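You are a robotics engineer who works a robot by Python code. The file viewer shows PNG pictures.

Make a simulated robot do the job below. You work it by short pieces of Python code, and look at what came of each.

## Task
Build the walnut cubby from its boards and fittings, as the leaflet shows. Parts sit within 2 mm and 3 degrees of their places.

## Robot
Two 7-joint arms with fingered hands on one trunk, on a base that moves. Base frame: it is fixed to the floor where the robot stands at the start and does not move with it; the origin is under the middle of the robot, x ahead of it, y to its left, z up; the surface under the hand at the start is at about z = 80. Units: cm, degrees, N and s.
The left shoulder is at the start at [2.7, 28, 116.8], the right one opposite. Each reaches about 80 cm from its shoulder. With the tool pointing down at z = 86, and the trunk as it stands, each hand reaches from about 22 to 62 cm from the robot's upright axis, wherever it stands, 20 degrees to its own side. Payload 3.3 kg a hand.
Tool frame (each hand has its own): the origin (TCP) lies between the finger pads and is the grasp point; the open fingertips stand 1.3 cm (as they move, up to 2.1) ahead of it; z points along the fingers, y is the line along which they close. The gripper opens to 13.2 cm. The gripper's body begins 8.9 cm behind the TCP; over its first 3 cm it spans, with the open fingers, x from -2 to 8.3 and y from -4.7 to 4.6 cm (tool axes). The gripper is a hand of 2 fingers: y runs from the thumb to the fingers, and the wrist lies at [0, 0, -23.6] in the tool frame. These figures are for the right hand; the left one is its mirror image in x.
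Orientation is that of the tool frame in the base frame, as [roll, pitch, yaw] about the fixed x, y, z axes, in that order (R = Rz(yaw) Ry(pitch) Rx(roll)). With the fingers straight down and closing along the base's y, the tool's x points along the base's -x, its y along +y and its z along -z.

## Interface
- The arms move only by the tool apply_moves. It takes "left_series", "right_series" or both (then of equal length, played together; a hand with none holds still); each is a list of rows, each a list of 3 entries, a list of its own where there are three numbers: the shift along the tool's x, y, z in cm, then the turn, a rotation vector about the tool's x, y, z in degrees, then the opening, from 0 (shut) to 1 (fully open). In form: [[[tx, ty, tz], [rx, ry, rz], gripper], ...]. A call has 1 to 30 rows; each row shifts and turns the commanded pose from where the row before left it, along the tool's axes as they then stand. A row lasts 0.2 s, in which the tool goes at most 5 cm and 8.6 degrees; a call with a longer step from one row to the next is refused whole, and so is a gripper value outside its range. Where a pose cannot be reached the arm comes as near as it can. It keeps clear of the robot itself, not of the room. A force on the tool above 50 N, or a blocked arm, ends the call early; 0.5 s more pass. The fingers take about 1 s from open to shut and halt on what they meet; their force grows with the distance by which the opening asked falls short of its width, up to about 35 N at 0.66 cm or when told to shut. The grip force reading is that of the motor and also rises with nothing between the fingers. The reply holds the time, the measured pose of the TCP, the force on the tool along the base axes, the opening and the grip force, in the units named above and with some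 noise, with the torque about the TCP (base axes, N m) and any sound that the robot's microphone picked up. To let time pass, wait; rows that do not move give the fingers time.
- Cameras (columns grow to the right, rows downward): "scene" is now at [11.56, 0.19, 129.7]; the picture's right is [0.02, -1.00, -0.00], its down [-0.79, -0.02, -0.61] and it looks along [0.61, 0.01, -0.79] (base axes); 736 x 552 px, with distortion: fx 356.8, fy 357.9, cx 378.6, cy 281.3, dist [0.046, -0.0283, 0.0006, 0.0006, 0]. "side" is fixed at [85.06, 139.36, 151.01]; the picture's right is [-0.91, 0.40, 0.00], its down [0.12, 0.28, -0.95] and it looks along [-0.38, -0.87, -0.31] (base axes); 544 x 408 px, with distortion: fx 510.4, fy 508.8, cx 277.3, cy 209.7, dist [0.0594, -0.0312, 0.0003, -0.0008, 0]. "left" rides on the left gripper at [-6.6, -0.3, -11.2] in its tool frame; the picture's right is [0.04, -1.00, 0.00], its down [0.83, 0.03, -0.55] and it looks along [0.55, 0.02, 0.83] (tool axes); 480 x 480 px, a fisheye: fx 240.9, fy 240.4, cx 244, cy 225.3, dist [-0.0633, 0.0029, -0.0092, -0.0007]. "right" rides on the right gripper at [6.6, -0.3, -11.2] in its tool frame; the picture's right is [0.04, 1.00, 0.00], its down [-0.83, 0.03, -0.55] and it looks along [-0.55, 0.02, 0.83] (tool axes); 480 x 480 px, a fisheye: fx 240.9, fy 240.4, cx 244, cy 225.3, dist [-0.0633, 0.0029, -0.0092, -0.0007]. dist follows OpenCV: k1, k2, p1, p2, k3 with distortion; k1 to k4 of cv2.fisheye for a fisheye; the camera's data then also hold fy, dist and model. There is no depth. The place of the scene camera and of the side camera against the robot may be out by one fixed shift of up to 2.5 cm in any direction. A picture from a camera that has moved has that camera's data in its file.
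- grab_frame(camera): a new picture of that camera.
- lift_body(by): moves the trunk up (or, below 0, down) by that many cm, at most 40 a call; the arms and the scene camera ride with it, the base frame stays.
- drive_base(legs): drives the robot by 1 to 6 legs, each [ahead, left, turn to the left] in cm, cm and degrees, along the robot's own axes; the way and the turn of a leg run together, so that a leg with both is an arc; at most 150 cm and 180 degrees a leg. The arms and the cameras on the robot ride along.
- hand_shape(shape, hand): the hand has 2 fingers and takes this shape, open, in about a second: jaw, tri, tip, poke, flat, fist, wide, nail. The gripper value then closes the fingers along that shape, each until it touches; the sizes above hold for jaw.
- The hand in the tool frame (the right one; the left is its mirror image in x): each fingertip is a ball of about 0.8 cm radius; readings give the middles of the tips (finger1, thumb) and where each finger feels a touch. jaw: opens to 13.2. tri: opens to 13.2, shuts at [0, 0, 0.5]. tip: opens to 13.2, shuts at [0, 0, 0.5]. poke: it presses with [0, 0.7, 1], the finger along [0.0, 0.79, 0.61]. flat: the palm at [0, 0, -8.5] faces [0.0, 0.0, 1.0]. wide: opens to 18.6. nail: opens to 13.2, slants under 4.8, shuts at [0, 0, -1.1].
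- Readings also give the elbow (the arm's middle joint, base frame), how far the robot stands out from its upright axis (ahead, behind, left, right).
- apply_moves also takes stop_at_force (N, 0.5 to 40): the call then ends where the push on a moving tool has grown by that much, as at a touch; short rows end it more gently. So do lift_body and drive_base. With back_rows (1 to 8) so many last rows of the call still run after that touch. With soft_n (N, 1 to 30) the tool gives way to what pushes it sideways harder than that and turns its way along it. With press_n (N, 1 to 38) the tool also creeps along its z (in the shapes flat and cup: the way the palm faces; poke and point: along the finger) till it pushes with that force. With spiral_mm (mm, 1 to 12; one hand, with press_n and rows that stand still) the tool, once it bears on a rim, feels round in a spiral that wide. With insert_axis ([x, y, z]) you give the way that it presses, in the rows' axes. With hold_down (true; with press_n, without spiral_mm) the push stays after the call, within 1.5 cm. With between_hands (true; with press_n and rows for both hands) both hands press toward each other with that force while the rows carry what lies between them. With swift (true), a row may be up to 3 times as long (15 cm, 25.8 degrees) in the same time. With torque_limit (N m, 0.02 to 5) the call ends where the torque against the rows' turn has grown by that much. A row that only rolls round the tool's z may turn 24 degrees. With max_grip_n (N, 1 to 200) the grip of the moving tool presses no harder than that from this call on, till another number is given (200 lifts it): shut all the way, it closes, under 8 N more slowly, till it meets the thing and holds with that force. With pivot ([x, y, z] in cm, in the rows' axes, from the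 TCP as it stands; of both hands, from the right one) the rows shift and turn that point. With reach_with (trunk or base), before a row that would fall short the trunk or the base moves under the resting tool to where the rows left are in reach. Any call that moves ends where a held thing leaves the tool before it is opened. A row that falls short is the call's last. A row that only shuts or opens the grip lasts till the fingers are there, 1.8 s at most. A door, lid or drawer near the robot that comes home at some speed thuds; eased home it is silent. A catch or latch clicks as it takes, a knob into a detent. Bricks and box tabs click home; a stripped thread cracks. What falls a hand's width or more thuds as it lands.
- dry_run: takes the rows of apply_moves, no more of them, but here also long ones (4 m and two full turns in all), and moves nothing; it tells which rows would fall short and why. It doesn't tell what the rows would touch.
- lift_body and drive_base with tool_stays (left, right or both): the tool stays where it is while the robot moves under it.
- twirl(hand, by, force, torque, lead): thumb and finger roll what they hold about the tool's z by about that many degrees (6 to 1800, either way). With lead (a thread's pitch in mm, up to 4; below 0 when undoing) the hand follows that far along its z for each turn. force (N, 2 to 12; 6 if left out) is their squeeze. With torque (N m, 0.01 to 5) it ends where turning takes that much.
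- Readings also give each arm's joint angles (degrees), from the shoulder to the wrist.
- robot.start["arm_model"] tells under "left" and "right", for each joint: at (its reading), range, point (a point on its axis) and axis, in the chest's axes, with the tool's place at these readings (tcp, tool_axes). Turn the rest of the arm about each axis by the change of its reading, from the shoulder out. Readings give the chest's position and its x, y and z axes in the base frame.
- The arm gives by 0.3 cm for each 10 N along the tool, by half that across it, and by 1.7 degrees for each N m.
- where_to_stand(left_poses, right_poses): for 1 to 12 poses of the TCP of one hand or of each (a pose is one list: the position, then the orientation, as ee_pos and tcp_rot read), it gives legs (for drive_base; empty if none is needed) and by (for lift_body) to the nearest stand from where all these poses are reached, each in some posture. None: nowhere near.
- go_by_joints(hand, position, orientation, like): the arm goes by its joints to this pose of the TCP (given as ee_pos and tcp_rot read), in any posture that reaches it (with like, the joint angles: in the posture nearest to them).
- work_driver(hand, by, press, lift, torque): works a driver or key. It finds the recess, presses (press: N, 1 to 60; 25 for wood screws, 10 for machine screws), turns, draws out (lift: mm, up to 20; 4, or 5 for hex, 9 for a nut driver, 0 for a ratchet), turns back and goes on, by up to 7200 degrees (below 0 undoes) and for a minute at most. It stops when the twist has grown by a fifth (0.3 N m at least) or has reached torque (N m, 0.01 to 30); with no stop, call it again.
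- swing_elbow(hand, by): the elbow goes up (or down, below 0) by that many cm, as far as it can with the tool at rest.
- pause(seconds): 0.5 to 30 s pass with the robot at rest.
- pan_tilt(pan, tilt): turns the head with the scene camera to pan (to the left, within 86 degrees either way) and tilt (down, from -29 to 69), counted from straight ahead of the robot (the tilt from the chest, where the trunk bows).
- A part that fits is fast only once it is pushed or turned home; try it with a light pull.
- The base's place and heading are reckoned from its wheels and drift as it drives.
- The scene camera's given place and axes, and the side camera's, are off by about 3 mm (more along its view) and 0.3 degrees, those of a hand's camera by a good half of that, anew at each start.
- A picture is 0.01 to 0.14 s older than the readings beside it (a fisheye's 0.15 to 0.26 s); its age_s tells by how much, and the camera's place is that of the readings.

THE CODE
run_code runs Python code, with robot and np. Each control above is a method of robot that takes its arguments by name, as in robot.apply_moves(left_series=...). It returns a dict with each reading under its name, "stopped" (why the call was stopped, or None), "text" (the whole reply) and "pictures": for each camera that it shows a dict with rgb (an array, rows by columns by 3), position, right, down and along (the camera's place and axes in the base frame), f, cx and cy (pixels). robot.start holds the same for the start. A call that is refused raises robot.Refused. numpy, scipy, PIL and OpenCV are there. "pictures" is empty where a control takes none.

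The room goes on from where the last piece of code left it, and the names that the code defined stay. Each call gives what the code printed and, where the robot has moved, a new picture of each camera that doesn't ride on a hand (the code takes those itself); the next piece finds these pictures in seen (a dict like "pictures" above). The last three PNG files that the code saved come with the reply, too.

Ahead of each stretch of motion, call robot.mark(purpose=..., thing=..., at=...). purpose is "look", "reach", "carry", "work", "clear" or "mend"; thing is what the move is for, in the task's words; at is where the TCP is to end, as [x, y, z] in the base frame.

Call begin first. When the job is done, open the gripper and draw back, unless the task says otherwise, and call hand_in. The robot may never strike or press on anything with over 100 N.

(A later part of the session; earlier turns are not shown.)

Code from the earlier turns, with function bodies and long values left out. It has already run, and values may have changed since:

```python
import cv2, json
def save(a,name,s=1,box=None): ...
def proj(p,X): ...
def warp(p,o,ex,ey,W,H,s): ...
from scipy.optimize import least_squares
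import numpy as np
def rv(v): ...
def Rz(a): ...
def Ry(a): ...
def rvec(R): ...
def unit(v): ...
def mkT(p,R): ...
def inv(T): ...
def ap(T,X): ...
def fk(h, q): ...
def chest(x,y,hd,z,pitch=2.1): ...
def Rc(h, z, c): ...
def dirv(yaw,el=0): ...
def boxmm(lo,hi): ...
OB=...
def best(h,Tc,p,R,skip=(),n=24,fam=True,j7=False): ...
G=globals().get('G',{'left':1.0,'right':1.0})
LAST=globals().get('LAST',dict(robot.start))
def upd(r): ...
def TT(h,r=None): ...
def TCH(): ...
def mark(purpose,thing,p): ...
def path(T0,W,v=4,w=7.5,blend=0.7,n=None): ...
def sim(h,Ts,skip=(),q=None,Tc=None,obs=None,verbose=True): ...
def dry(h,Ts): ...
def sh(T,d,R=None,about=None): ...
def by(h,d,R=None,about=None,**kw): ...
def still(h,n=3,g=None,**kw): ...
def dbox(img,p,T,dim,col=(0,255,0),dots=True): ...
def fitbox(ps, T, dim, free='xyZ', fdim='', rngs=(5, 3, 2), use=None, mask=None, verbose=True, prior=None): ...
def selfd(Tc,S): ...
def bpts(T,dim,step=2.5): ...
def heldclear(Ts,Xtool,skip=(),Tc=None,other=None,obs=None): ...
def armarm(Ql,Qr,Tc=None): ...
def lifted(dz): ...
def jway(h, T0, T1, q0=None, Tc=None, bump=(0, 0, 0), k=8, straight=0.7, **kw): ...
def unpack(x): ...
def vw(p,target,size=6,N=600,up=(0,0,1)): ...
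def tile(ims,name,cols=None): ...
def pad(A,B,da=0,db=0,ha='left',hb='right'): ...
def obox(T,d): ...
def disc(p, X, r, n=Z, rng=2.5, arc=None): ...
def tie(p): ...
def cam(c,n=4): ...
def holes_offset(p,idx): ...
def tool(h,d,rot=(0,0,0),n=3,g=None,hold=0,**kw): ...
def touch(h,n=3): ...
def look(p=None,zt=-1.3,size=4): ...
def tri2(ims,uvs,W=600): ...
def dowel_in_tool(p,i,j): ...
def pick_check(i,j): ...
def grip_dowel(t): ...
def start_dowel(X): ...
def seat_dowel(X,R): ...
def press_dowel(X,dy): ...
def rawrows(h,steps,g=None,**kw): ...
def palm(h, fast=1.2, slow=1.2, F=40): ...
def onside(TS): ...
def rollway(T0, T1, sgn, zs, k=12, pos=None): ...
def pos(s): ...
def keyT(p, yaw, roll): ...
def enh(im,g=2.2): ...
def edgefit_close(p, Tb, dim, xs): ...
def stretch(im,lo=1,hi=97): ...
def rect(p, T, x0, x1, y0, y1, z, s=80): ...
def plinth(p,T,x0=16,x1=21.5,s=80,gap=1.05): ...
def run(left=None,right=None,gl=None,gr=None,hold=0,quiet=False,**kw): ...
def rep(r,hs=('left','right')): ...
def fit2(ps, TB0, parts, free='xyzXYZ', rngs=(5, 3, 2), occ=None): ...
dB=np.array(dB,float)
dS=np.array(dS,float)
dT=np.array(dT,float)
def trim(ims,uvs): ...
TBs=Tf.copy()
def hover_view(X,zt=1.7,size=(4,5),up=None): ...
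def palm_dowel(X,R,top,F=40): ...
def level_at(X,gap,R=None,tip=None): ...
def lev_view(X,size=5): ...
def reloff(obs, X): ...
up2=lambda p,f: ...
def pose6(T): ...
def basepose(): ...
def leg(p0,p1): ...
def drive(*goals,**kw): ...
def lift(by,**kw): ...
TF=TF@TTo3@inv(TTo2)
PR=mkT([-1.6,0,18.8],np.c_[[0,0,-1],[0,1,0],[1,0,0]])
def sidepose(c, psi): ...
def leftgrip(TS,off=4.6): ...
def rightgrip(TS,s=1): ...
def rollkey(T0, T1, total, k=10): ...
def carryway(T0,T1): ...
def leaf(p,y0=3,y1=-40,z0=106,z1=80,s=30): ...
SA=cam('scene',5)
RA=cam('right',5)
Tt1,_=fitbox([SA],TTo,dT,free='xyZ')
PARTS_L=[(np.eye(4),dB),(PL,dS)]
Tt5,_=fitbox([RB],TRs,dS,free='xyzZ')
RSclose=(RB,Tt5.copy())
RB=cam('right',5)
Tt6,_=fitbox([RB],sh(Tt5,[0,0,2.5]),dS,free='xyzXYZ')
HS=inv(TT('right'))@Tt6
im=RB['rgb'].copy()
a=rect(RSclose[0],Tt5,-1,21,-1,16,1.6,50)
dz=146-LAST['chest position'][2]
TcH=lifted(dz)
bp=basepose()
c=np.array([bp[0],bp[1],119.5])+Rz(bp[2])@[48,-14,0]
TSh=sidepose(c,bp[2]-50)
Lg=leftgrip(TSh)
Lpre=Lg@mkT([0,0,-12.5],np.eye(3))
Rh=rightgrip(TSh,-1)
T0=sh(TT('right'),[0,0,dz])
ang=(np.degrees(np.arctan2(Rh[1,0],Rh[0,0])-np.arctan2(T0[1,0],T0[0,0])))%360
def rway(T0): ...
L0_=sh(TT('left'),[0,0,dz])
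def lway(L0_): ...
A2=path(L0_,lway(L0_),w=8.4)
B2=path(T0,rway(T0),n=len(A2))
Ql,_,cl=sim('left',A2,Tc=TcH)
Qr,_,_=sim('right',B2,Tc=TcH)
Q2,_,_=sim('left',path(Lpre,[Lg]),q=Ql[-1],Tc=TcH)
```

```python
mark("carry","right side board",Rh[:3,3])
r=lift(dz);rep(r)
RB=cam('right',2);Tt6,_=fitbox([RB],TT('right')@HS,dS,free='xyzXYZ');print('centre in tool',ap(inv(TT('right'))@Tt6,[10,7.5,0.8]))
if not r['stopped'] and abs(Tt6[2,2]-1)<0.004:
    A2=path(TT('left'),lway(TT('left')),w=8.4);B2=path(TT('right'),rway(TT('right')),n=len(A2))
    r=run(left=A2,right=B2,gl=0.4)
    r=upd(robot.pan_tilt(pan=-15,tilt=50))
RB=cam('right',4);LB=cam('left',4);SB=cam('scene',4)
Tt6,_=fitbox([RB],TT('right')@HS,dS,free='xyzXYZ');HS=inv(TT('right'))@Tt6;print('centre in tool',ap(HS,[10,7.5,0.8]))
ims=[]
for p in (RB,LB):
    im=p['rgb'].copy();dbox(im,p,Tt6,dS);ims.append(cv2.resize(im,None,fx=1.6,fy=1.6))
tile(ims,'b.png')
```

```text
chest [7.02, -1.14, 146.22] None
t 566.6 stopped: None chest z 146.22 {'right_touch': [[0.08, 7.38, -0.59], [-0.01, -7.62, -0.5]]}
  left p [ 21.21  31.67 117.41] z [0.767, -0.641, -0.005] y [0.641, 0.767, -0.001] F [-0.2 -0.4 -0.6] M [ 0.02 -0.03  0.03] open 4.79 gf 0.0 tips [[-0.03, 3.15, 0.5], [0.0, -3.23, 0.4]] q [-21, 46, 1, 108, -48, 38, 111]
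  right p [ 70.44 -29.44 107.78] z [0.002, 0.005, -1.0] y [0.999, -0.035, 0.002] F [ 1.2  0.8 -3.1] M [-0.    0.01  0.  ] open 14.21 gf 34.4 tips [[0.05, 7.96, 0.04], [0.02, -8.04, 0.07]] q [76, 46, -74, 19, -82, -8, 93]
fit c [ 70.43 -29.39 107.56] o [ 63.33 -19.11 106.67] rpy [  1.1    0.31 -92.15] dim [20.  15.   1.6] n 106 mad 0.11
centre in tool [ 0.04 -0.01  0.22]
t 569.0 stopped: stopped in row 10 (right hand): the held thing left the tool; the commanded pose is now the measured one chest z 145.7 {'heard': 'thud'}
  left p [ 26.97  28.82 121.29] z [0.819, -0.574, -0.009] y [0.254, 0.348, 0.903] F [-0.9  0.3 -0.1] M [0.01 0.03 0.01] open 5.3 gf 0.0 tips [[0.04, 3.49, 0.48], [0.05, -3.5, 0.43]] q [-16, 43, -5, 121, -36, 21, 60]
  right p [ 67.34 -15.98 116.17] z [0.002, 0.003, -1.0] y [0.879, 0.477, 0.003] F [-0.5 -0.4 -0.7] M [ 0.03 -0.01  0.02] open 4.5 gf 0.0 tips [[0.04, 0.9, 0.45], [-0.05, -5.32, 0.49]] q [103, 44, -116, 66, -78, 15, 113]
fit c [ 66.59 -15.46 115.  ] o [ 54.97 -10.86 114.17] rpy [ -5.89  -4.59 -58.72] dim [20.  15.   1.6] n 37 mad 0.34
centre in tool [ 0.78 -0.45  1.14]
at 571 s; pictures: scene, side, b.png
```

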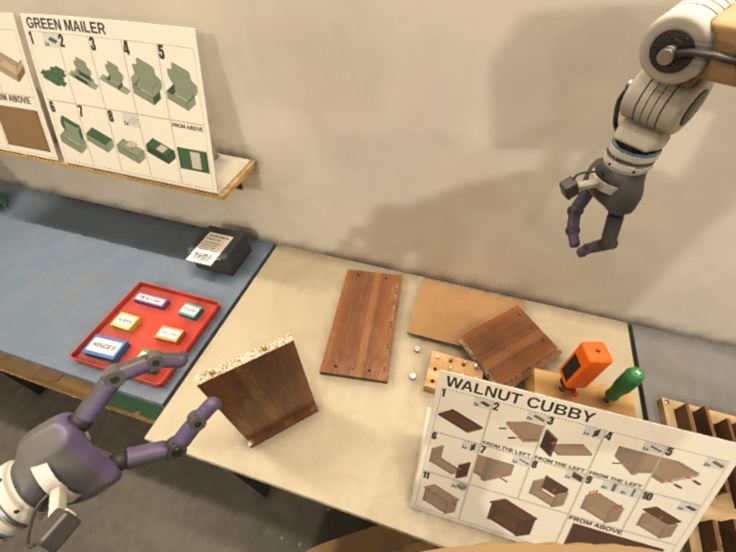

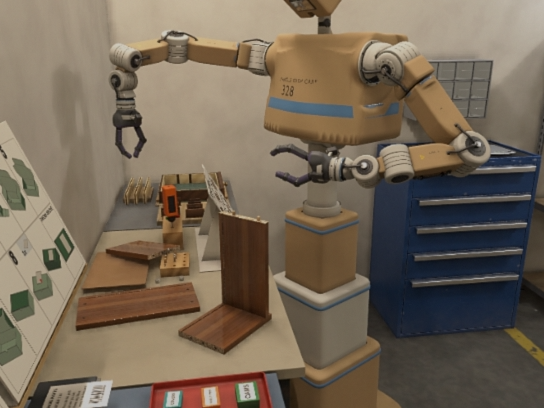

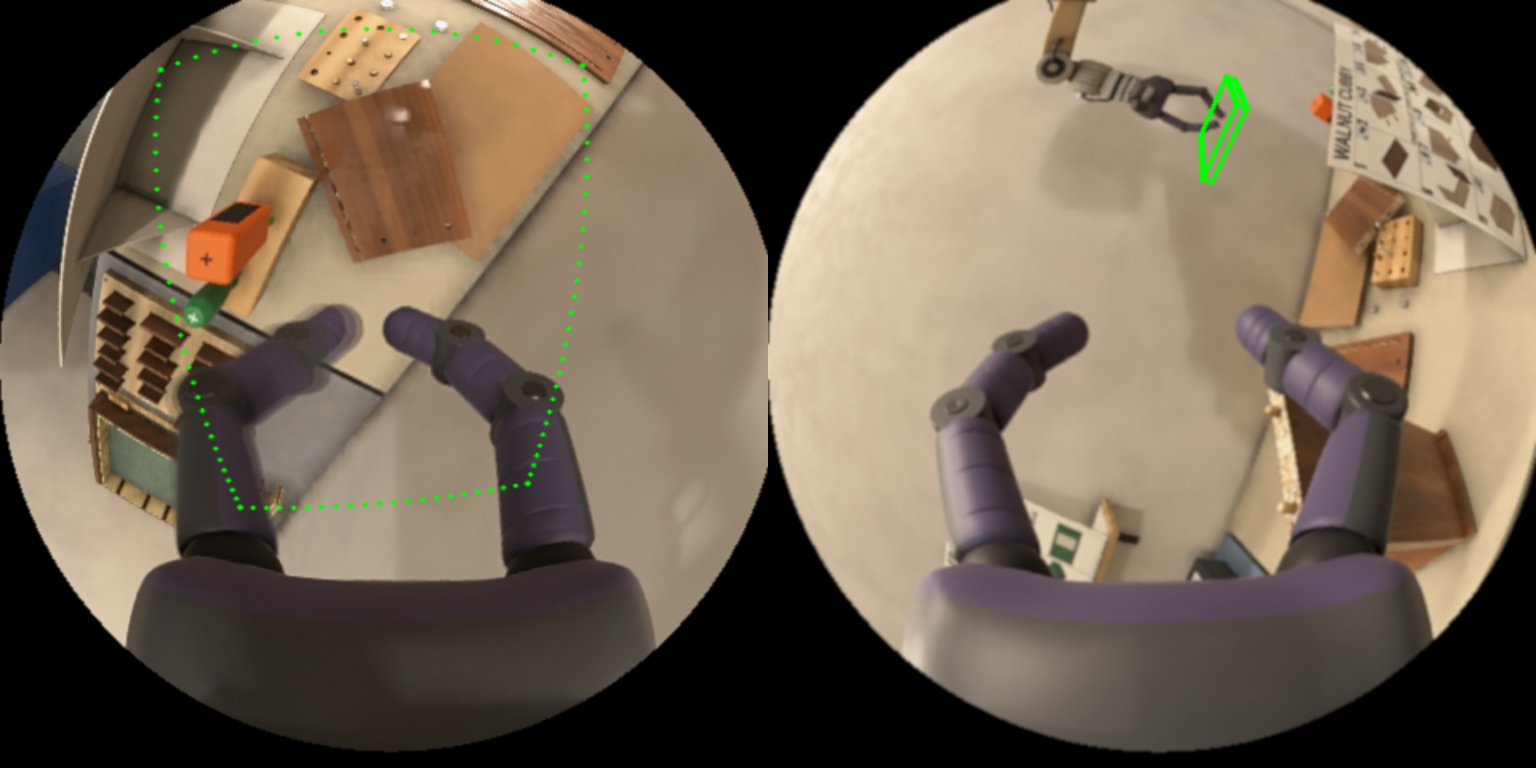

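```python
RB=cam('right',6);LB=cam('left',6);SB=cam('scene',6);DB=cam('side',6)
a=warp(RB,[45,20,81.5],[0,-1,0],[1,0,0],65,42,18);save(a,'a.png')
tile([vw(SB,[64,-8,82],34,800),vw(LB,[64,-8,82],34,800)],'b.png')
tile([vw(DB,[64,-8,83],40,800),vw(RB,[58,-5,83],22,800,up=(1,0,0))],'c.png')
```

```text
at 571 s; pictures: a.png, b.png, c.png
```

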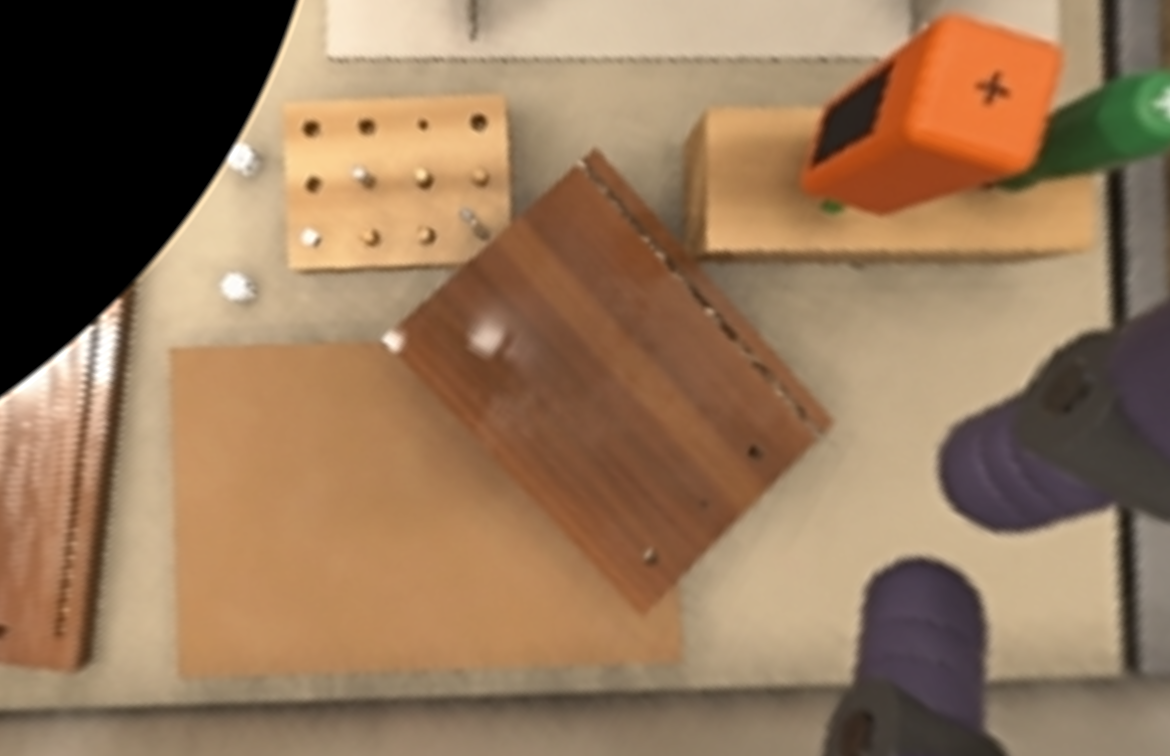

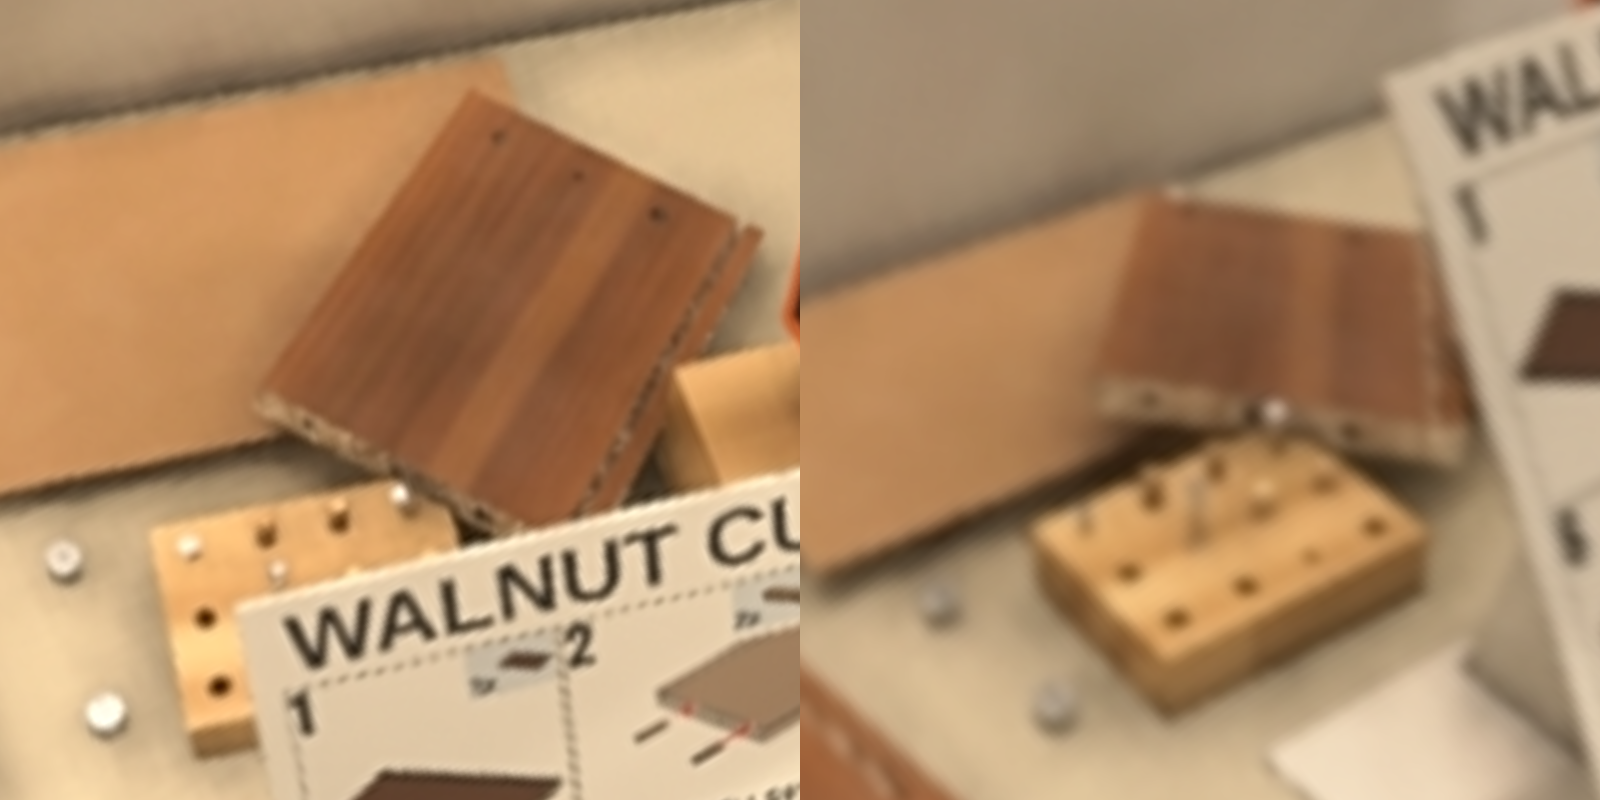

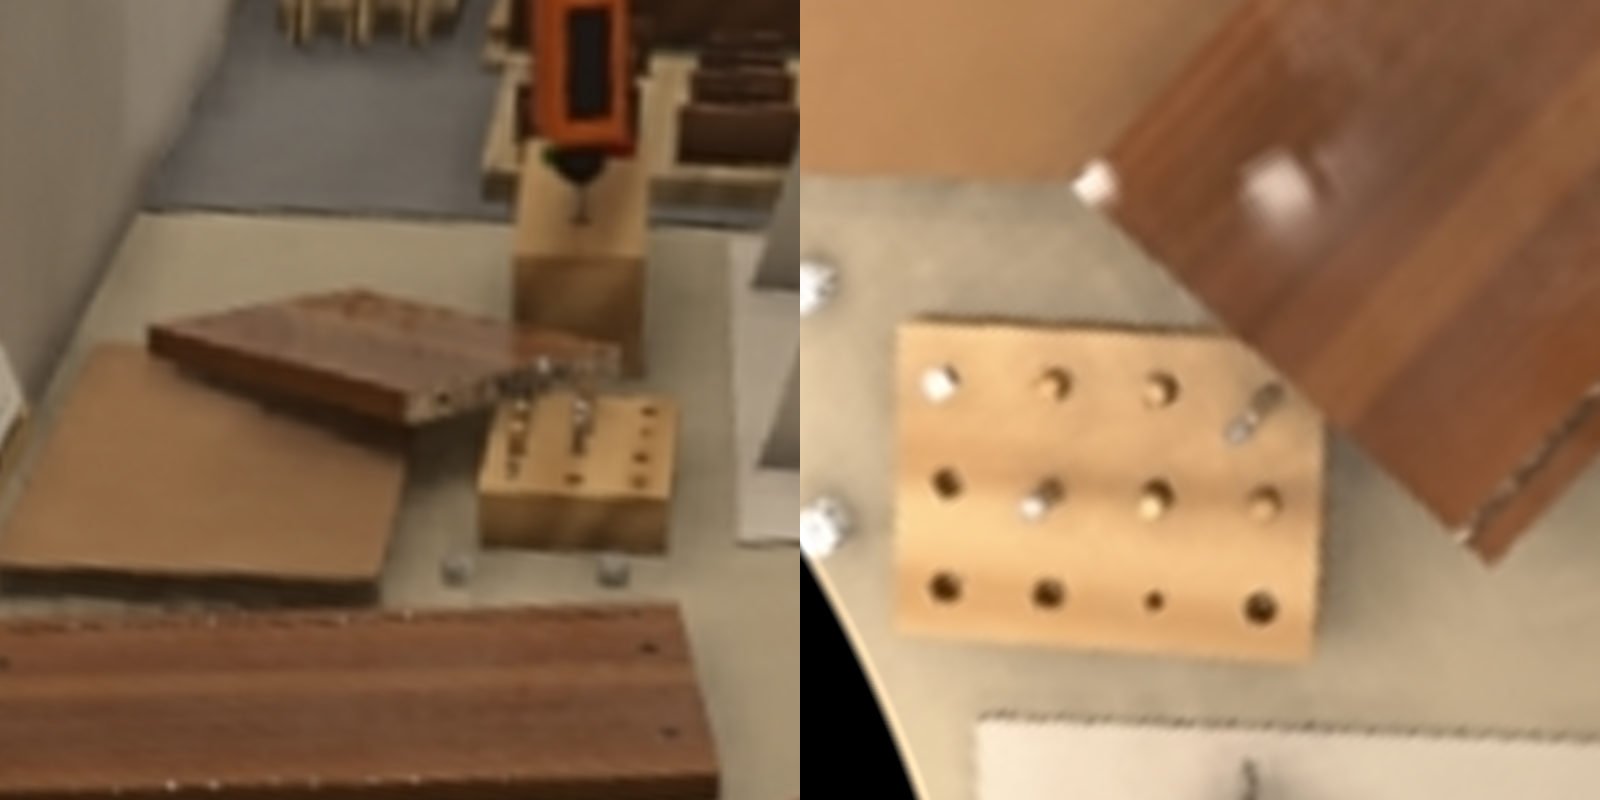

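```python
def w2(u,v): return np.array([45+v/18,20-u/18,81.5])
cr=[w2(597,148),w2(833,422),w2(385,340),w2(645,612)];cl=[[0,0,1.6],[20,0,1.6],[0,15,1.6],[20,15,1.6]]
imS=vw(SB,[64,-8,82],34,800)
def f(x):
    T=mkT(x[:3],rv(x[3:]));e=[proj(RB,ap(T,c))-proj(RB,p) for c,p in zip(cl,cr)]
    e+=[(proj(imS,ap(T,c))-np.array(u))/4 for c,u in (([20,15,1.6],(473,88)),([20,0,1.6],(764,231)),([0,15,1.6],(257,392)))]
    return np.concatenate(e)
s_=least_squares(f,[54,-13,83,0,0,-44]);Tf=mkT(s_.x[:3],rv(s_.x[3:]));print(s_.fun.round(1))
occ=[OB['leaf'],boxmm([53.3,-36.5,80],[60,-18.7,88])]
Tf=fit2([RB,SB],Tf,[(np.eye(4),dS)],occ=occ,rngs=(3,2))
print(Tf);print(ap(Tf,[[0,0,0],[20,0,0],[0,15,0],[20,15,0],[10,7.5,0.8]]))
ims=[vw(RB,[66,-13,83],30,600,up=(1,0,0)),vw(SB,[66,-13,83],30,600),vw(LB,[66,-13,83],30,600),vw(DB,[66,-13,83],34,600)]
for im in ims: dbox(im['rgb'],im,Tf,dS)
tile(ims,'a.png',2)
# back panel
TPn=mkT([64.3,10.3,81.0],Rz(-91))@mkT([0,0,0],np.eye(3));dP=np.array([28.0,18.2,0.3])
TPn,dP2=fitbox([RA,SA],TPn,dP,free='xyzZ',fdim='01',verbose=2)
print(ap(TPn,[[0,0,0],[28,0,0],[0,18,0]]))
```

```text
[ 0.3 -0.4 -0.2  0.5  0.1 -0.5  1.5 -0.1 -0.2  0.4  0.9  0.6  0.7 -0.1]
fit2 n 187 mad 0.15 shift [-0.03  0.03  0.25] turn [0.77 0.29 0.06]
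[[  0.74   0.68  -0.01  53.69]
 [ -0.67   0.73  -0.16 -12.67]
 [ -0.1    0.13   0.99  82.27]
 [  0.     0.     0.     1.  ]]
[[ 53.69 -12.67  82.27]
 [ 68.43 -26.02  80.17]
 [ 63.83  -1.77  84.15]
 [ 78.57 -15.12  82.05]
 [ 66.12 -14.02  82.95]]
fit c [72.79 -3.86 81.87] o [64.05 10.34 81.72] rpy [  0.     0.   -91.66] dim [27.88 18.29  0.3 ] n 276 mad 0.27
    right [(1, 41, 0.03), (3, 41, -0.2), (5, 27, -0.56), (7, 27, -0.05)]
    scene [(0, 41, -0.03), (3, 41, 0.42), (4, 27, 0.29), (7, 25, 0.67)]
[[ 64.05  10.34  81.72]
 [ 63.24 -17.65  81.72]
 [ 82.04   9.81  81.72]]
at 571 s; pictures: a.png
```

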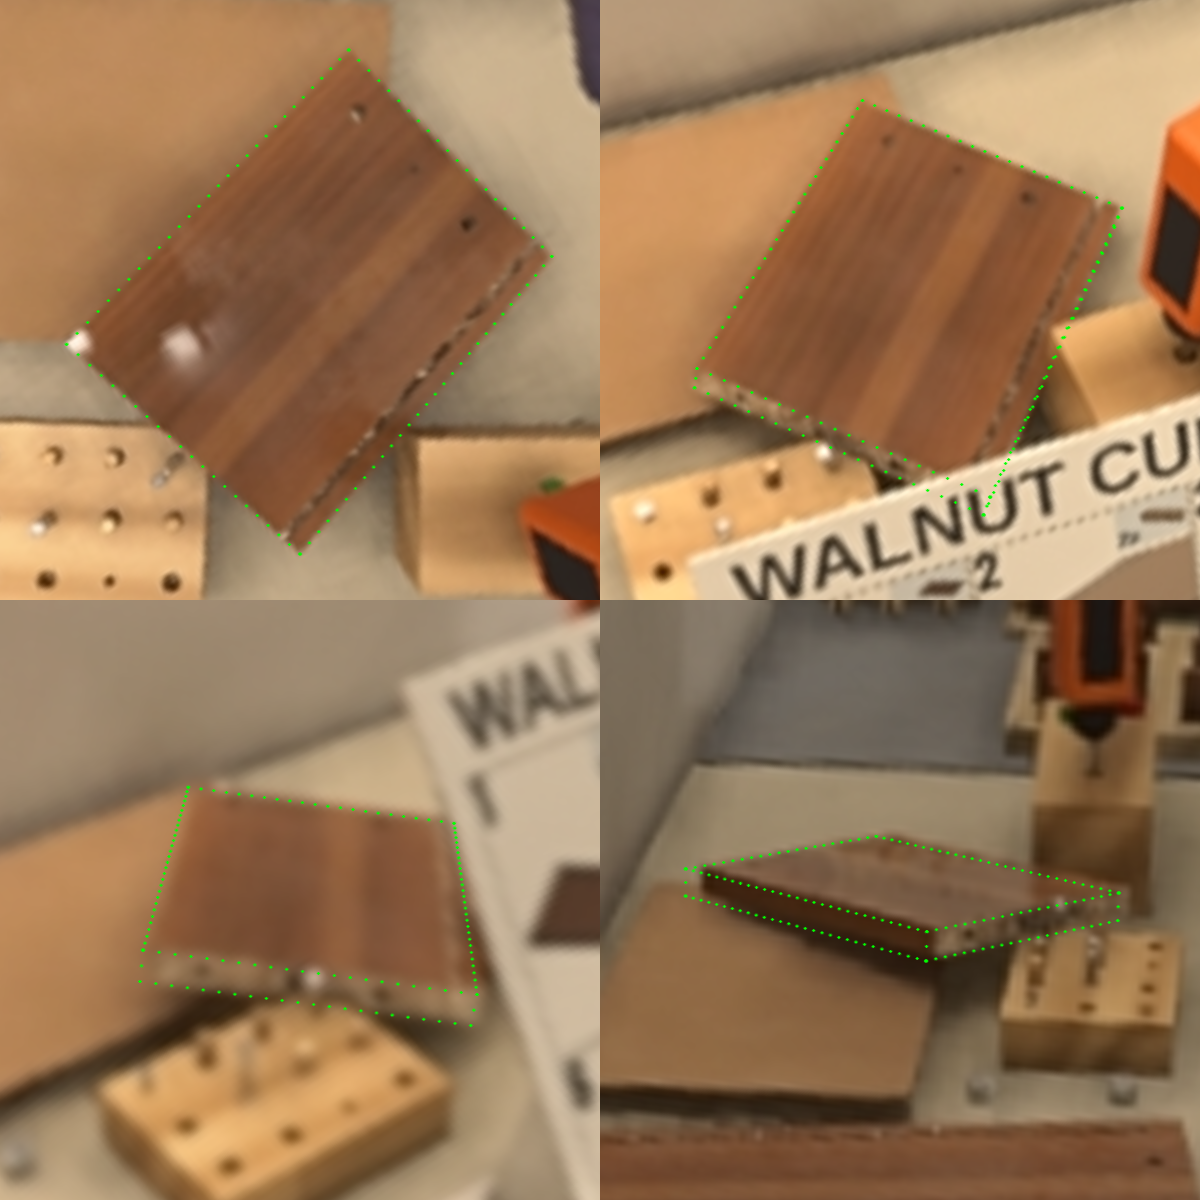

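```python
OB['panel']=obox(TPn,dP2);OB['holder']=boxmm([53,-37,80],[60.5,-18.6,88]);OB['block']=boxmm([50.3,-8.4,80],[60.2,4.2,83.2])
OB['bolt1']=boxmm([54.5,-1.2,83],[55.7,0,86.7]);OB['bolt2']=boxmm([57,-7.2,83],[59,-5.2,86.7])
pc=ap(Tf,[2.2,10.9,0.8]);print(pc)
out=[]
for base in [(3,22,25),(6,22,25),(6,18,25),(6,26,20),(6,26,32),(7,22,12)]:
  for zt in (120,127,134):
    Tc=chest(*base,zt)
    for yaw in (-76,-88):
      for el in (-22,-32):
        for cs in (1,-1):
            R=Rc('right',dirv(yaw,el),cs*dirv(yaw+90));a=best('right',Tc,pc,R,skip=('table','panel','block','bolt1','bolt2'),j7=True,n=16)
            if a[1] is not None: out.append((round(a[0],1),base,zt,yaw,el,cs,a[1].round().astype(int).tolist(),float(a[2][0]),a[2][1],a[2][2].tolist()))
out.sort(key=lambda o:-o[0])
for o in out[:25]: print(o)
print('--');[print(o) for o in out if o[1]==(3,22,25)][:0]
```

```text
[62.67 -6.35 84.19]
(np.float64(11.1), (6, 26, 32), 134, -76, -22, 1, [34, 12, -56, 15, 43, -82, 99], 2.8, 'leaf', [39.0, 10.0, 110.0])
(np.float64(9.4), (6, 26, 32), 134, -88, -32, 1, [42, 24, -43, 25, -34, -90, 163], 2.6, 'leaf', [45.0, 5.0, 114.0])
(np.float64(8.6), (6, 26, 20), 134, -76, -32, 1, [50, 8, -65, 11, -20, -77, 147], 2.1, 'leaf', [40.0, 7.0, 115.0])
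(np.float64(8.5), (6, 26, 20), 134, -76, -32, -1, [50, 8, -65, 11, -20, -76, -33], 2.3, 'leaf', [40.0, 7.0, 115.0])
(np.float64(7.8), (6, 26, 32), 134, -76, -32, -1, [53, 15, -98, 10, -72, -45, 27], 6.8, 'leaf', [44.0, 11.0, 115.0])
(np.float64(6.4), (6, 22, 25), 134, -76, -32, -1, [52, 8, -65, 8, -35, -77, -17], 2.9, 'leaf', [42.0, 6.0, 116.0])
(np.float64(6.0), (6, 22, 25), 134, -76, -32, 1, [43, 3, -52, 9, 35, -77, 98], 1.5, 'leaf', [39.0, 7.0, 113.0])
(np.float64(5.8), (6, 26, 20), 127, -88, -32, -1, [60, 9, -55, 8, -38, -87, -21], 2.4, 'leaf', [43.0, 8.0, 113.0])
(np.float64(4.9), (6, 22, 25), 127, -76, -22, -1, [57, 6, -69, 7, -59, -86, 3], 1.5, 'leaf', [43.0, 8.0, 111.0])
(np.float64(4.8), (6, 22, 25), 127, -88, -32, -1, [60, 10, -51, 7, -50, -89, -7], 2.0, 'leaf', [45.0, 6.0, 113.0])
(np.float64(4.0), (6, 26, 20), 127, -76, -22, -1, [58, 4, -75, 6, -51, -81, -5], 3.0, 'leaf', [41.0, 10.0, 111.0])
(np.float64(3.2), (3, 22, 25), 127, -76, -22, -1, [56, 7, -67, 9, -33, -88, -23], 0.8, 'leaf', [40.0, 7.0, 111.0])
(np.float64(3.2), (6, 26, 32), 134, -76, -22, -1, [46, 13, -71, 5, -42, -76, -5], 5.5, 'leaf', [43.0, 11.0, 114.0])
(np.float64(1.7), (6, 26, 32), 134, -88, -32, -1, [50, 17, -54, 4, -38, -76, -13], 6.8, 'leaf', [45.0, 10.0, 116.0])
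(np.float64(1.3), (7, 22, 12), 127, -76, -32, -1, [61, -4, -68, 8, -36, -82, -25], 0.3, 'leaf', [39.0, 5.0, 113.0])
(np.float64(0.8), (6, 26, 32), 134, -76, -32, 1, [43, 5, -5, 3, 70, -39, 58], 6.6, 'Lb', [42.0, 13.0, 114.0])
(np.float64(0.7), (3, 22, 25), 127, -76, -32, -1, [63, 7, -74, 3, -60, -70, -1], 3.1, 'leaf', [41.0, 8.0, 114.0])
(np.float64(0.6), (6, 26, 32), 127, -88, -22, -1, [56, 16, -58, 3, -60, -87, 5], 4.8, 'leaf', [47.0, 12.0, 111.0])
(np.float64(0.4), (6, 26, 20), 127, -88, -32, 1, [56, 13, -50, 19, -37, -94, 158], 0.1, 'leaf', [43.0, 5.0, 112.0])
(np.float64(0.2), (3, 22, 25), 127, -88, -32, 1, [56, 9, -51, 12, -1, -92, 127], 0.1, 'leaf', [40.0, 6.0, 111.0])
(np.float64(0.2), (3, 22, 25), 127, -88, -32, -1, [56, 9, -51, 12, -1, -92, -53], 0.1, 'leaf', [40.0, 6.0, 111.0])
(np.float64(0.2), (6, 26, 32), 127, -76, -32, 1, [76, 20, -147, 58, -82, -7, -111], 8.2, 'top', [50.0, 10.0, 117.0])
(np.float64(0.0), (6, 26, 32), 127, -76, -32, -1, [75, 22, -143, 57, -84, -10, 67], 8.2, 'leaf', [50.0, 10.0, 117.0])
(np.float64(0.0), (6, 26, 32), 127, -88, -32, -1, [62, 16, -87, 2, -83, -51, 27], 6.4, 'leaf', [47.0, 13.0, 113.0])
(np.float64(-0.5), (6, 18, 25), 127, -76, -22, -1, [56, 2, -64, 7, -43, -92, -11], -0.1, 'leaf', [42.0, 6.0, 111.0])
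--
(np.float64(3.2), (3, 22, 25), 127, -76, -22, -1, [56, 7, -67, 9, -33, -88, -23], 0.8, 'leaf', [40.0, 7.0, 111.0])
(np.float64(0.7), (3, 22, 25), 127, -76, -32, -1, [63, 7, -74, 3, -60, -70, -1], 3.1, 'leaf', [41.0, 8.0, 114.0])
(np.float64(0.2), (3, 22, 25), 127, -88, -32, 1, [56, 9, -51, 12, -1, -92, 127], 0.1, 'leaf', [40.0, 6.0, 111.0])
(np.float64(0.2), (3, 22, 25), 127, -88, -32, -1, [56, 9, -51, 12, -1, -92, -53], 0.1, 'leaf', [40.0, 6.0, 111.0])
(np.float64(-2.4), (3, 22, 25), 127, -76, -22, 1, [54, 10, -64, 16, -32, -92, 156], -0.6, 'leaf', [40.0, 6.0, 110.0])
(np.float64(-4.7), (3, 22, 25), 120, -88, -22, 1, [64, 9, -53, 9, -35, -101, 155], -1.2, 'leaf', [42.0, 7.0, 108.0])
(np.float64(-10.1), (3, 22, 25), 127, -76, -32, 1, [52, 19, -49, 32, -54, -97, 170], -2.5, 'leaf', [41.0, 1.0, 110.0])
(np.float64(-20.4), (3, 22, 25), 120, -88, -32, 1, [59, 17, -31, 26, -59, -112, 171], -5.1, 'leaf', [43.0, 2.0, 107.0])
(np.float64(-20.6), (3, 22, 25), 120, -88, -22, -1, [54, 17, -61, 34, 7, -113, -62], -5.1, 'leaf', [41.0, 2.0, 103.0])
at 571 s; pictures: none, as the robot has not moved
```

```python
SK=('table','panel','block','bolt1','bolt2')
def chestclear(Tc):
    X=np.vstack([bpts(TBs,dB),bpts(mkT([36,-18.5,93],Ry(31))@mkT([0,-21.2,-15.2],np.eye(3)),[0.1,42.4,30.4])]);return round(float(selfd(Tc,X).min()),1)
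for hand,bases,zts in (('right',[(5,28,32),(5,31,35),(4,28,42),(4,32,42),(3,30,50),(5,34,35)],(132,137,141)),('left',[(6,0,10),(6,0,0),(6,-5,-5),(7,-4,-15),(6,-10,0),(6,-8,10)],(122,128,134))):
  out=[]
  for base in bases:
    for zt in zts:
      Tc=chest(*base,zt)
      for el in (-22,-30):
        for cs in (1,-1):
            R=Rc(hand,dirv(-84,el),cs*dirv(6));a=best(hand,Tc,pc,R,skip=SK,j7=True,n=30)
            if a[1] is not None: out.append((round(float(a[0]),1),base,zt,el,cs,a[1].round().astype(int).tolist(),float(a[2][0]),a[2][1],a[2][2].tolist(),chestclear(Tc)))
  out.sort(key=lambda o:-o[0]);print(hand)
  for o in out[:14]: print(o)
```

```text
right
(23.3, (3, 30, 50), 137, -30, 1, [16, 27, -12, 25, 51, -71, 84], 6.0, 'leaf', [42.0, 13.0, 112.0], 8.9)
(21.7, (3, 30, 50), 137, -30, -1, [15, 28, -13, 27, 50, -73, -94], 5.4, 'leaf', [41.0, 12.0, 112.0], 8.9)
(19.6, (5, 34, 35), 137, -30, 1, [28, 26, -37, 22, 25, -76, 109], 5.1, 'leaf', [41.0, 12.0, 114.0], 7.7)
(19.2, (4, 32, 42), 137, -30, 1, [23, 25, -24, 21, 42, -73, 93], 6.0, 'leaf', [41.0, 13.0, 113.0], 8.4)
(19.0, (3, 30, 50), 137, -22, 1, [21, 35, -35, 23, -15, -82, 153], 5.8, 'top', [44.0, 12.0, 114.0], 8.9)
(18.4, (4, 32, 42), 137, -30, -1, [24, 25, -24, 20, 42, -72, -87], 6.1, 'leaf', [41.0, 13.0, 113.0], 8.4)
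(17.0, (4, 28, 42), 137, -30, -1, [27, 23, -30, 19, 40, -77, -82], 4.7, 'leaf', [42.0, 11.0, 113.0], 10.6)
(16.4, (5, 31, 35), 137, -30, 1, [37, 27, -49, 19, -24, -78, 156], 5.5, 'leaf', [44.0, 10.0, 116.0], 9.1)
(16.4, (3, 30, 50), 137, -22, -1, [20, 30, -30, 18, 20, -80, -59], 5.8, 'top', [43.0, 14.0, 113.0], 8.9)
(15.7, (4, 32, 42), 132, -22, 1, [23, 27, -38, 26, 58, -85, 82], 3.9, 'leaf', [41.0, 12.0, 108.0], 8.1)
(14.2, (5, 34, 35), 137, -30, -1, [27, 32, -40, 31, -2, -82, -46], 3.5, 'leaf', [42.0, 9.0, 115.0], 7.7)
(12.8, (4, 28, 42), 137, -30, 1, [25, 25, -32, 26, 35, -81, 102], 3.2, 'leaf', [41.0, 9.0, 113.0], 10.6)
(11.7, (5, 31, 35), 137, -30, -1, [30, 28, -42, 29, 2, -84, -49], 2.9, 'leaf', [42.0, 8.0, 115.0], 9.1)
(11.6, (5, 34, 35), 132, -22, 1, [28, 28, -48, 29, 44, -88, 95], 2.9, 'leaf', [41.0, 11.0, 109.0], 7.4)
left
(8.6, (7, -4, -15), 128, -30, 1, [59, 11, -75, 15, -40, 43, -158], 2.2, 'Lb', [42.0, 19.0, 113.0], 10.8)
(8.3, (7, -4, -15), 128, -30, -1, [59, 11, -75, 16, -40, 42, 22], 2.1, 'Lb', [42.0, 19.0, 113.0], 10.8)
(5.8, (7, -4, -15), 128, -22, 1, [54, 10, -93, 12, -5, 59, -128], 1.5, 'Lb', [40.0, 19.0, 110.0], 10.8)
(5.8, (7, -4, -15), 128, -22, -1, [54, 10, -93, 12, -5, 59, 52], 1.4, 'Lb', [40.0, 19.0, 110.0], 10.8)
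(1.4, (7, -4, -15), 122, -30, 1, [79, 22, -145, 54, 34, 26, -82], 0.4, 'Lb', [45.0, 25.0, 114.0], 10.6)
(0.3, (7, -4, -15), 122, -30, -1, [79, 24, -141, 55, 30, 28, 94], 0.1, 'Lb', [45.0, 26.0, 114.0], 10.6)
(-7.4, (7, -4, -15), 122, -22, -1, [57, 15, -42, 18, -63, 27, -2], -1.9, 'Lb', [42.0, 22.0, 107.0], 10.6)
(-14.3, (7, -4, -15), 122, -22, 1, [69, 20, -145, 37, 50, 30, -72], -3.6, 'Lb', [43.0, 24.0, 109.0], 10.6)
at 571 s; pictures: none, as the robot has not moved
```

```python
bp=basepose();Tb_=mkT([bp[0],bp[1],0],Rz(bp[2]))
def fitped(uv):
    f=lambda x:(proj(DB,ap(Tb_,[[x[0],-x[1],x[2]],[x[0],x[1],x[2]],[-x[3],x[1],x[2]]]))-np.array(uv)).ravel()
    s_=least_squares(f,[13,13,75,13]);return s_.x.round(1),np.abs(s_.fun).max().round(1)
print(fitped([(278,274),(328,296),(368,283)]),fitped([(286,214),(326,224),(358,216)]))
BQ=(3,30,46);TcQ=chest(*BQ,137)
Mv=TcQ@inv(TCH());T0=Mv@TT('right');print(T0[:3,3],(Mv@TT('left'))[:3,3])
Rg=Rc('right',dirv(-84,-27),dirv(6));Tg=mkT(pc,Rg);Tp=Tg@mkT([0,0,-8],np.eye(3))
W=jway('right',T0,Tp,Tc=TcQ,skip=SK,j7=110,bump=(0,0,3))
P1=path(T0,W);Q1,_,c1=sim('right',P1,skip=('table',),Tc=TcQ);print(Q1.round()[::3],c1.round(1))
P2=path(Tp,[Tg],v=2);Q2,_,c2=sim('right',P2,q=Q1[-1],skip=SK,Tc=TcQ);print(Q2.round(),c2.round(1))
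print(ap(TcQ,fk('right',Q2[-1])[2][0]))
```

```text
(array([ 8.6, 12.1, 73.5, 10.6]), np.float64(2.4)) (array([ 8. ,  8.9, 97.1,  7.5]), np.float64(2.1))
[ 65.86  31.39 105.91] [ 14.72  63.3  111.51]
sim right n 25 err 0.0@12 clear 2.4 block@24 margin 8 j5@0 qend [ 23.  29. -43.  37.  51. -99.  93.]
[[ 103.   47. -115.   70.  -76.   12.  115.]
 [ 100.   66. -112.   98.  -57.  -12.  118.]
 [  89.   79. -116.  112.  -26.  -36.  113.]
 [  75.   77. -124.  114.   18.  -57.  101.]
 [  66.   64. -133.  107.   55.  -78.   95.]
 [  49.   58. -115.   97.   57.  -94.  100.]
 [  32.   51.  -88.   81.   61. -103.   95.]
 [  22.   39.  -64.   59.   60. -105.   90.]
 [  23.   29.  -43.   37.   51.  -99.   93.]] [13.8 14.4 14.5 14.5 14.5 14.6 13.9 11.9 10.1  8.4  6.8  5.5  4.3  3.5  3.   2.9  3.2  3.7  4.5  5.2  4.6  4.2  4.   3.1  2.4]
sim right n 6 err 0.0@4 clear 5.4 leaf@4 margin 18 j6@0 qend [ 22.  28. -28.  21.  32. -78. 106.]
[[ 22.  29. -41.  37.  50. -97.  94.]
 [ 21.  29. -38.  34.  47. -93.  95.]
 [ 21.  28. -34.  31.  44. -88.  97.]
 [ 21.  28. -31.  28.  39. -84. 100.]
 [ 21.  28. -29.  23.  35. -80. 104.]
 [ 22.  28. -28.  21.  32. -78. 106.]] [5.7 5.6 5.5 5.4 5.4 5.4]
[[ 20.13  17.19 137.02]
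 [ 24.88  12.6  137.02]
 [ 29.64  11.68 129.76]
 [ 41.7   12.18 113.09]
 [ 53.82  14.37  97.33]
 [ 60.47  14.6   94.93]
 [ 60.99   9.72  92.43]]
at 571 s; pictures: none, as the robot has not moved
```

```python
mark("mend","right side board",pc)
r=upd(robot.hand_shape(shape='jaw',hand='right'));G['right']=1.0
r=drive(BQ);r=upd(robot.pan_tilt(pan=-50,tilt=52));rep(r)
SB2=cam('scene',5)
Tt7,_=fitbox([SB2],Tt1,dT,free='xyZ')
Tb3=fit2([SB2],TBs,PARTS_L,free='xyZ')
pc=np.array([62.15,-8.0,0]);pc[2]=(Tf[:3,2]@ap(Tf,[0,0,0.8])-Tf[:2,2]@pc[:2])/Tf[2,2];print(pc,ap(inv(Tf),pc))
Rg=Rc('right',dirv(-88,-28),dirv(2));Tg=mkT(pc,Rg)
slope=unit(dirv(-90)-Tf[:3,2]*(Tf[:3,2]@dirv(-90)));Tp=sh(Tg,-8.5*slope)
dzq=137-LAST['chest position'][2];Thi=sh(Tp,[0,1,-dzq+4.5])
W=jway('right',TT('right'),Thi,skip=SK,j7=110,bump=(2,0,2))
P1=path(TT('right'),W);Q1,_,c1=sim('right',P1,skip=('table',));print(Q1.round()[::4],c1.round(1));print(dry('right',P1))
P2=path(sh(Thi,[0,0,dzq]),[Tp,Tg],v=2);Q2,_,c2=sim('right',P2,q=Q1[-1],skip=SK,Tc=lifted(dzq));print(Q2.round()[[0,-1]],c2.round(1))
```

```text
base [ 2.78 29.49 45.8 ] None None
t 576.5 stopped: None chest z 145.77 {}
  left p [ 15.05  62.95 121.41] z [0.945, -0.326, -0.008] y [0.147, 0.405, 0.903] F [ 0.3  0.3 -0.3] M [ 0.02 -0.02  0.  ] open 5.3 gf 0.1 tips [[0.04, 3.49, 0.48], [0.05, -3.5, 0.43]] q [-16, 44, -5, 121, -36, 22, 60]
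  right p [ 66.4   31.05 116.17] z [0.0, 0.002, -1.0] y [0.712, 0.702, 0.002] F [ 0.2 -0.3 -0.6] M [-0.    0.01 -0.02] open 13.11 gf 0.0 tips [[0.03, 7.3, 0.51], [0.05, -7.4, 0.48]] q [103, 44, -116, 66, -78, 15, 113]
fit c [65.5  21.75 80.8 ] o [50.51 12.   80.  ] rpy [0.   0.   6.46] dim [32.  16.   1.6] n 139 mad 0.10
fit2 n 235 mad 0.12 shift [ 0.19 -0.01 -0.  ] turn [0.   0.   0.04]
[62.15 -8.   83.92] [2.95 9.31 0.8 ]
sim right n 26 err 0.0@14 clear 7.1 Lb@17 margin 6 j6@22 qend [  23.   33.  -42.   44.   40. -107.  103.]
[[ 103.   46. -115.   69.  -76.   13.  114.]
 [  97.   69. -113.  100.  -49.  -19.  117.]
 [  81.   76. -120.  110.   -4.  -50.  108.]
 [  68.   66. -127.  105.   32.  -77.  108.]
 [  41.   59.  -94.   93.   33.  -96.  112.]
 [  25.   47.  -68.   74.   40. -107.  105.]
 [  22.   34.  -45.   48.   40. -108.  103.]] [13.2 12.9 12.7 12.5 12.3 12.1 12.  11.9 11.8 11.8 11.9 12.1 10.7  9.4  8.4  7.6  7.2  7.1  7.2  7.7  7.7  7.6  7.8  8.3  9.   9.2]
every row is in reach
right fingertips at the last pose, as now bent (base frame): [[60.8, -15.6, 104.9], [62.0, -8.8, 91.8]]
sim right n 8 err 0.0@6 clear 4.9 leaf@7 margin 11 j6@0 qend [ 23.  29. -27.  16.  19. -78. 117.]
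[[  23.   31.  -41.   41.   39. -104.  104.]
 [  23.   29.  -27.   16.   19.  -78.  117.]] [5.4 5.4 5.  4.9 5.7 6.1 5.2 4.9]
at 577 s; pictures: scene, side
```

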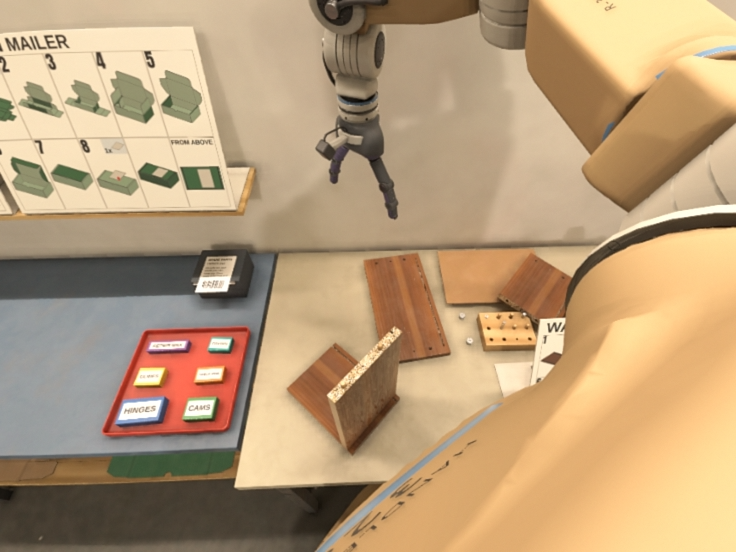

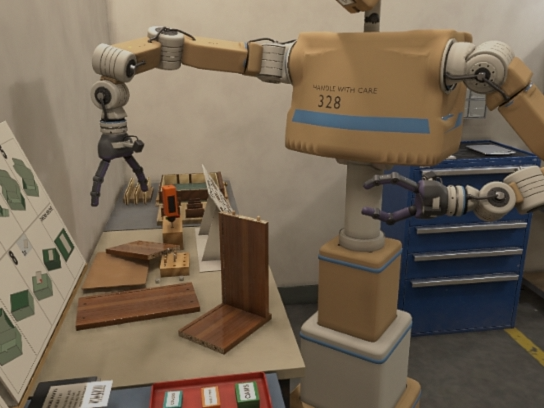

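```python
mark("mend","right side board",pc)
r=run(right=P1,gr=0.22)
print(ap(inv(TF),LAST['right_elbow']))
RB=cam('right',4);SB2=cam('scene',4)
im=RB['rgb'].copy();dbox(im,RB,Tf,dS);save(cv2.resize(im,None,fx=2,fy=2),'b.png')
for zt in (137,135.5,134):
    d_=zt-LAST['chest position'][2]
    P2=path(sh(TT('right'),[0,0,d_]),[Tp,Tg],v=2);Q2,_,c2=sim('right',P2,skip=SK,Tc=lifted(d_));print(Q2.round()[[0,-1]],c2.round(1))
```

```text
t 582.5 stopped: None chest z 145.6 {}
  right p [61.95  1.22 98.62] z [0.031, -0.884, -0.466] y [0.012, -0.466, 0.885] F [-0.4  0.2 -0.2] M [-0.01  0.01 -0.01] open 2.92 gf 0.1 tips [[0.06, 2.2, 0.55], [0.03, -2.29, 0.38]] q [23, 33, -45, 44, 46, -108, 99]
[ 43.11   9.83 122.99]
sim right n 9 err 0.0@7 clear 4.8 top@3 margin 10 j6@0 qend [ 24.  28. -28.  15.  18. -77. 118.]
[[  24.   31.  -43.   40.   43. -105.  100.]
 [  24.   28.  -28.   15.   18.  -77.  118.]] [5.5 6.3 5.4 4.8 5.1 6.  6.3 5.5 5.2]
sim right n 8 err 0.0@7 clear 2.7 leaf@7 margin 10 j6@0 qend [ 19.  30. -26.  27.  32. -83. 105.]
[[  24.   31.  -43.   40.   43. -105.  100.]
 [  19.   30.  -26.   27.   32.  -83.  105.]] [4.5 5.5 4.8 5.1 4.5 3.8 3.  2.7]
sim right n 7 err 0.0@6 clear 0.8 leaf@6 margin 10 j6@0 qend [ 15.  33. -27.  35.  39. -89.  99.]
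[[  23.   31.  -43.   41.   44. -105.   99.]
 [  15.   33.  -27.   35.   39.  -89.   99.]] [3.4 3.6 3.  2.2 1.5 1.  0.8]
at 583 s; pictures: scene, side, b.png
```

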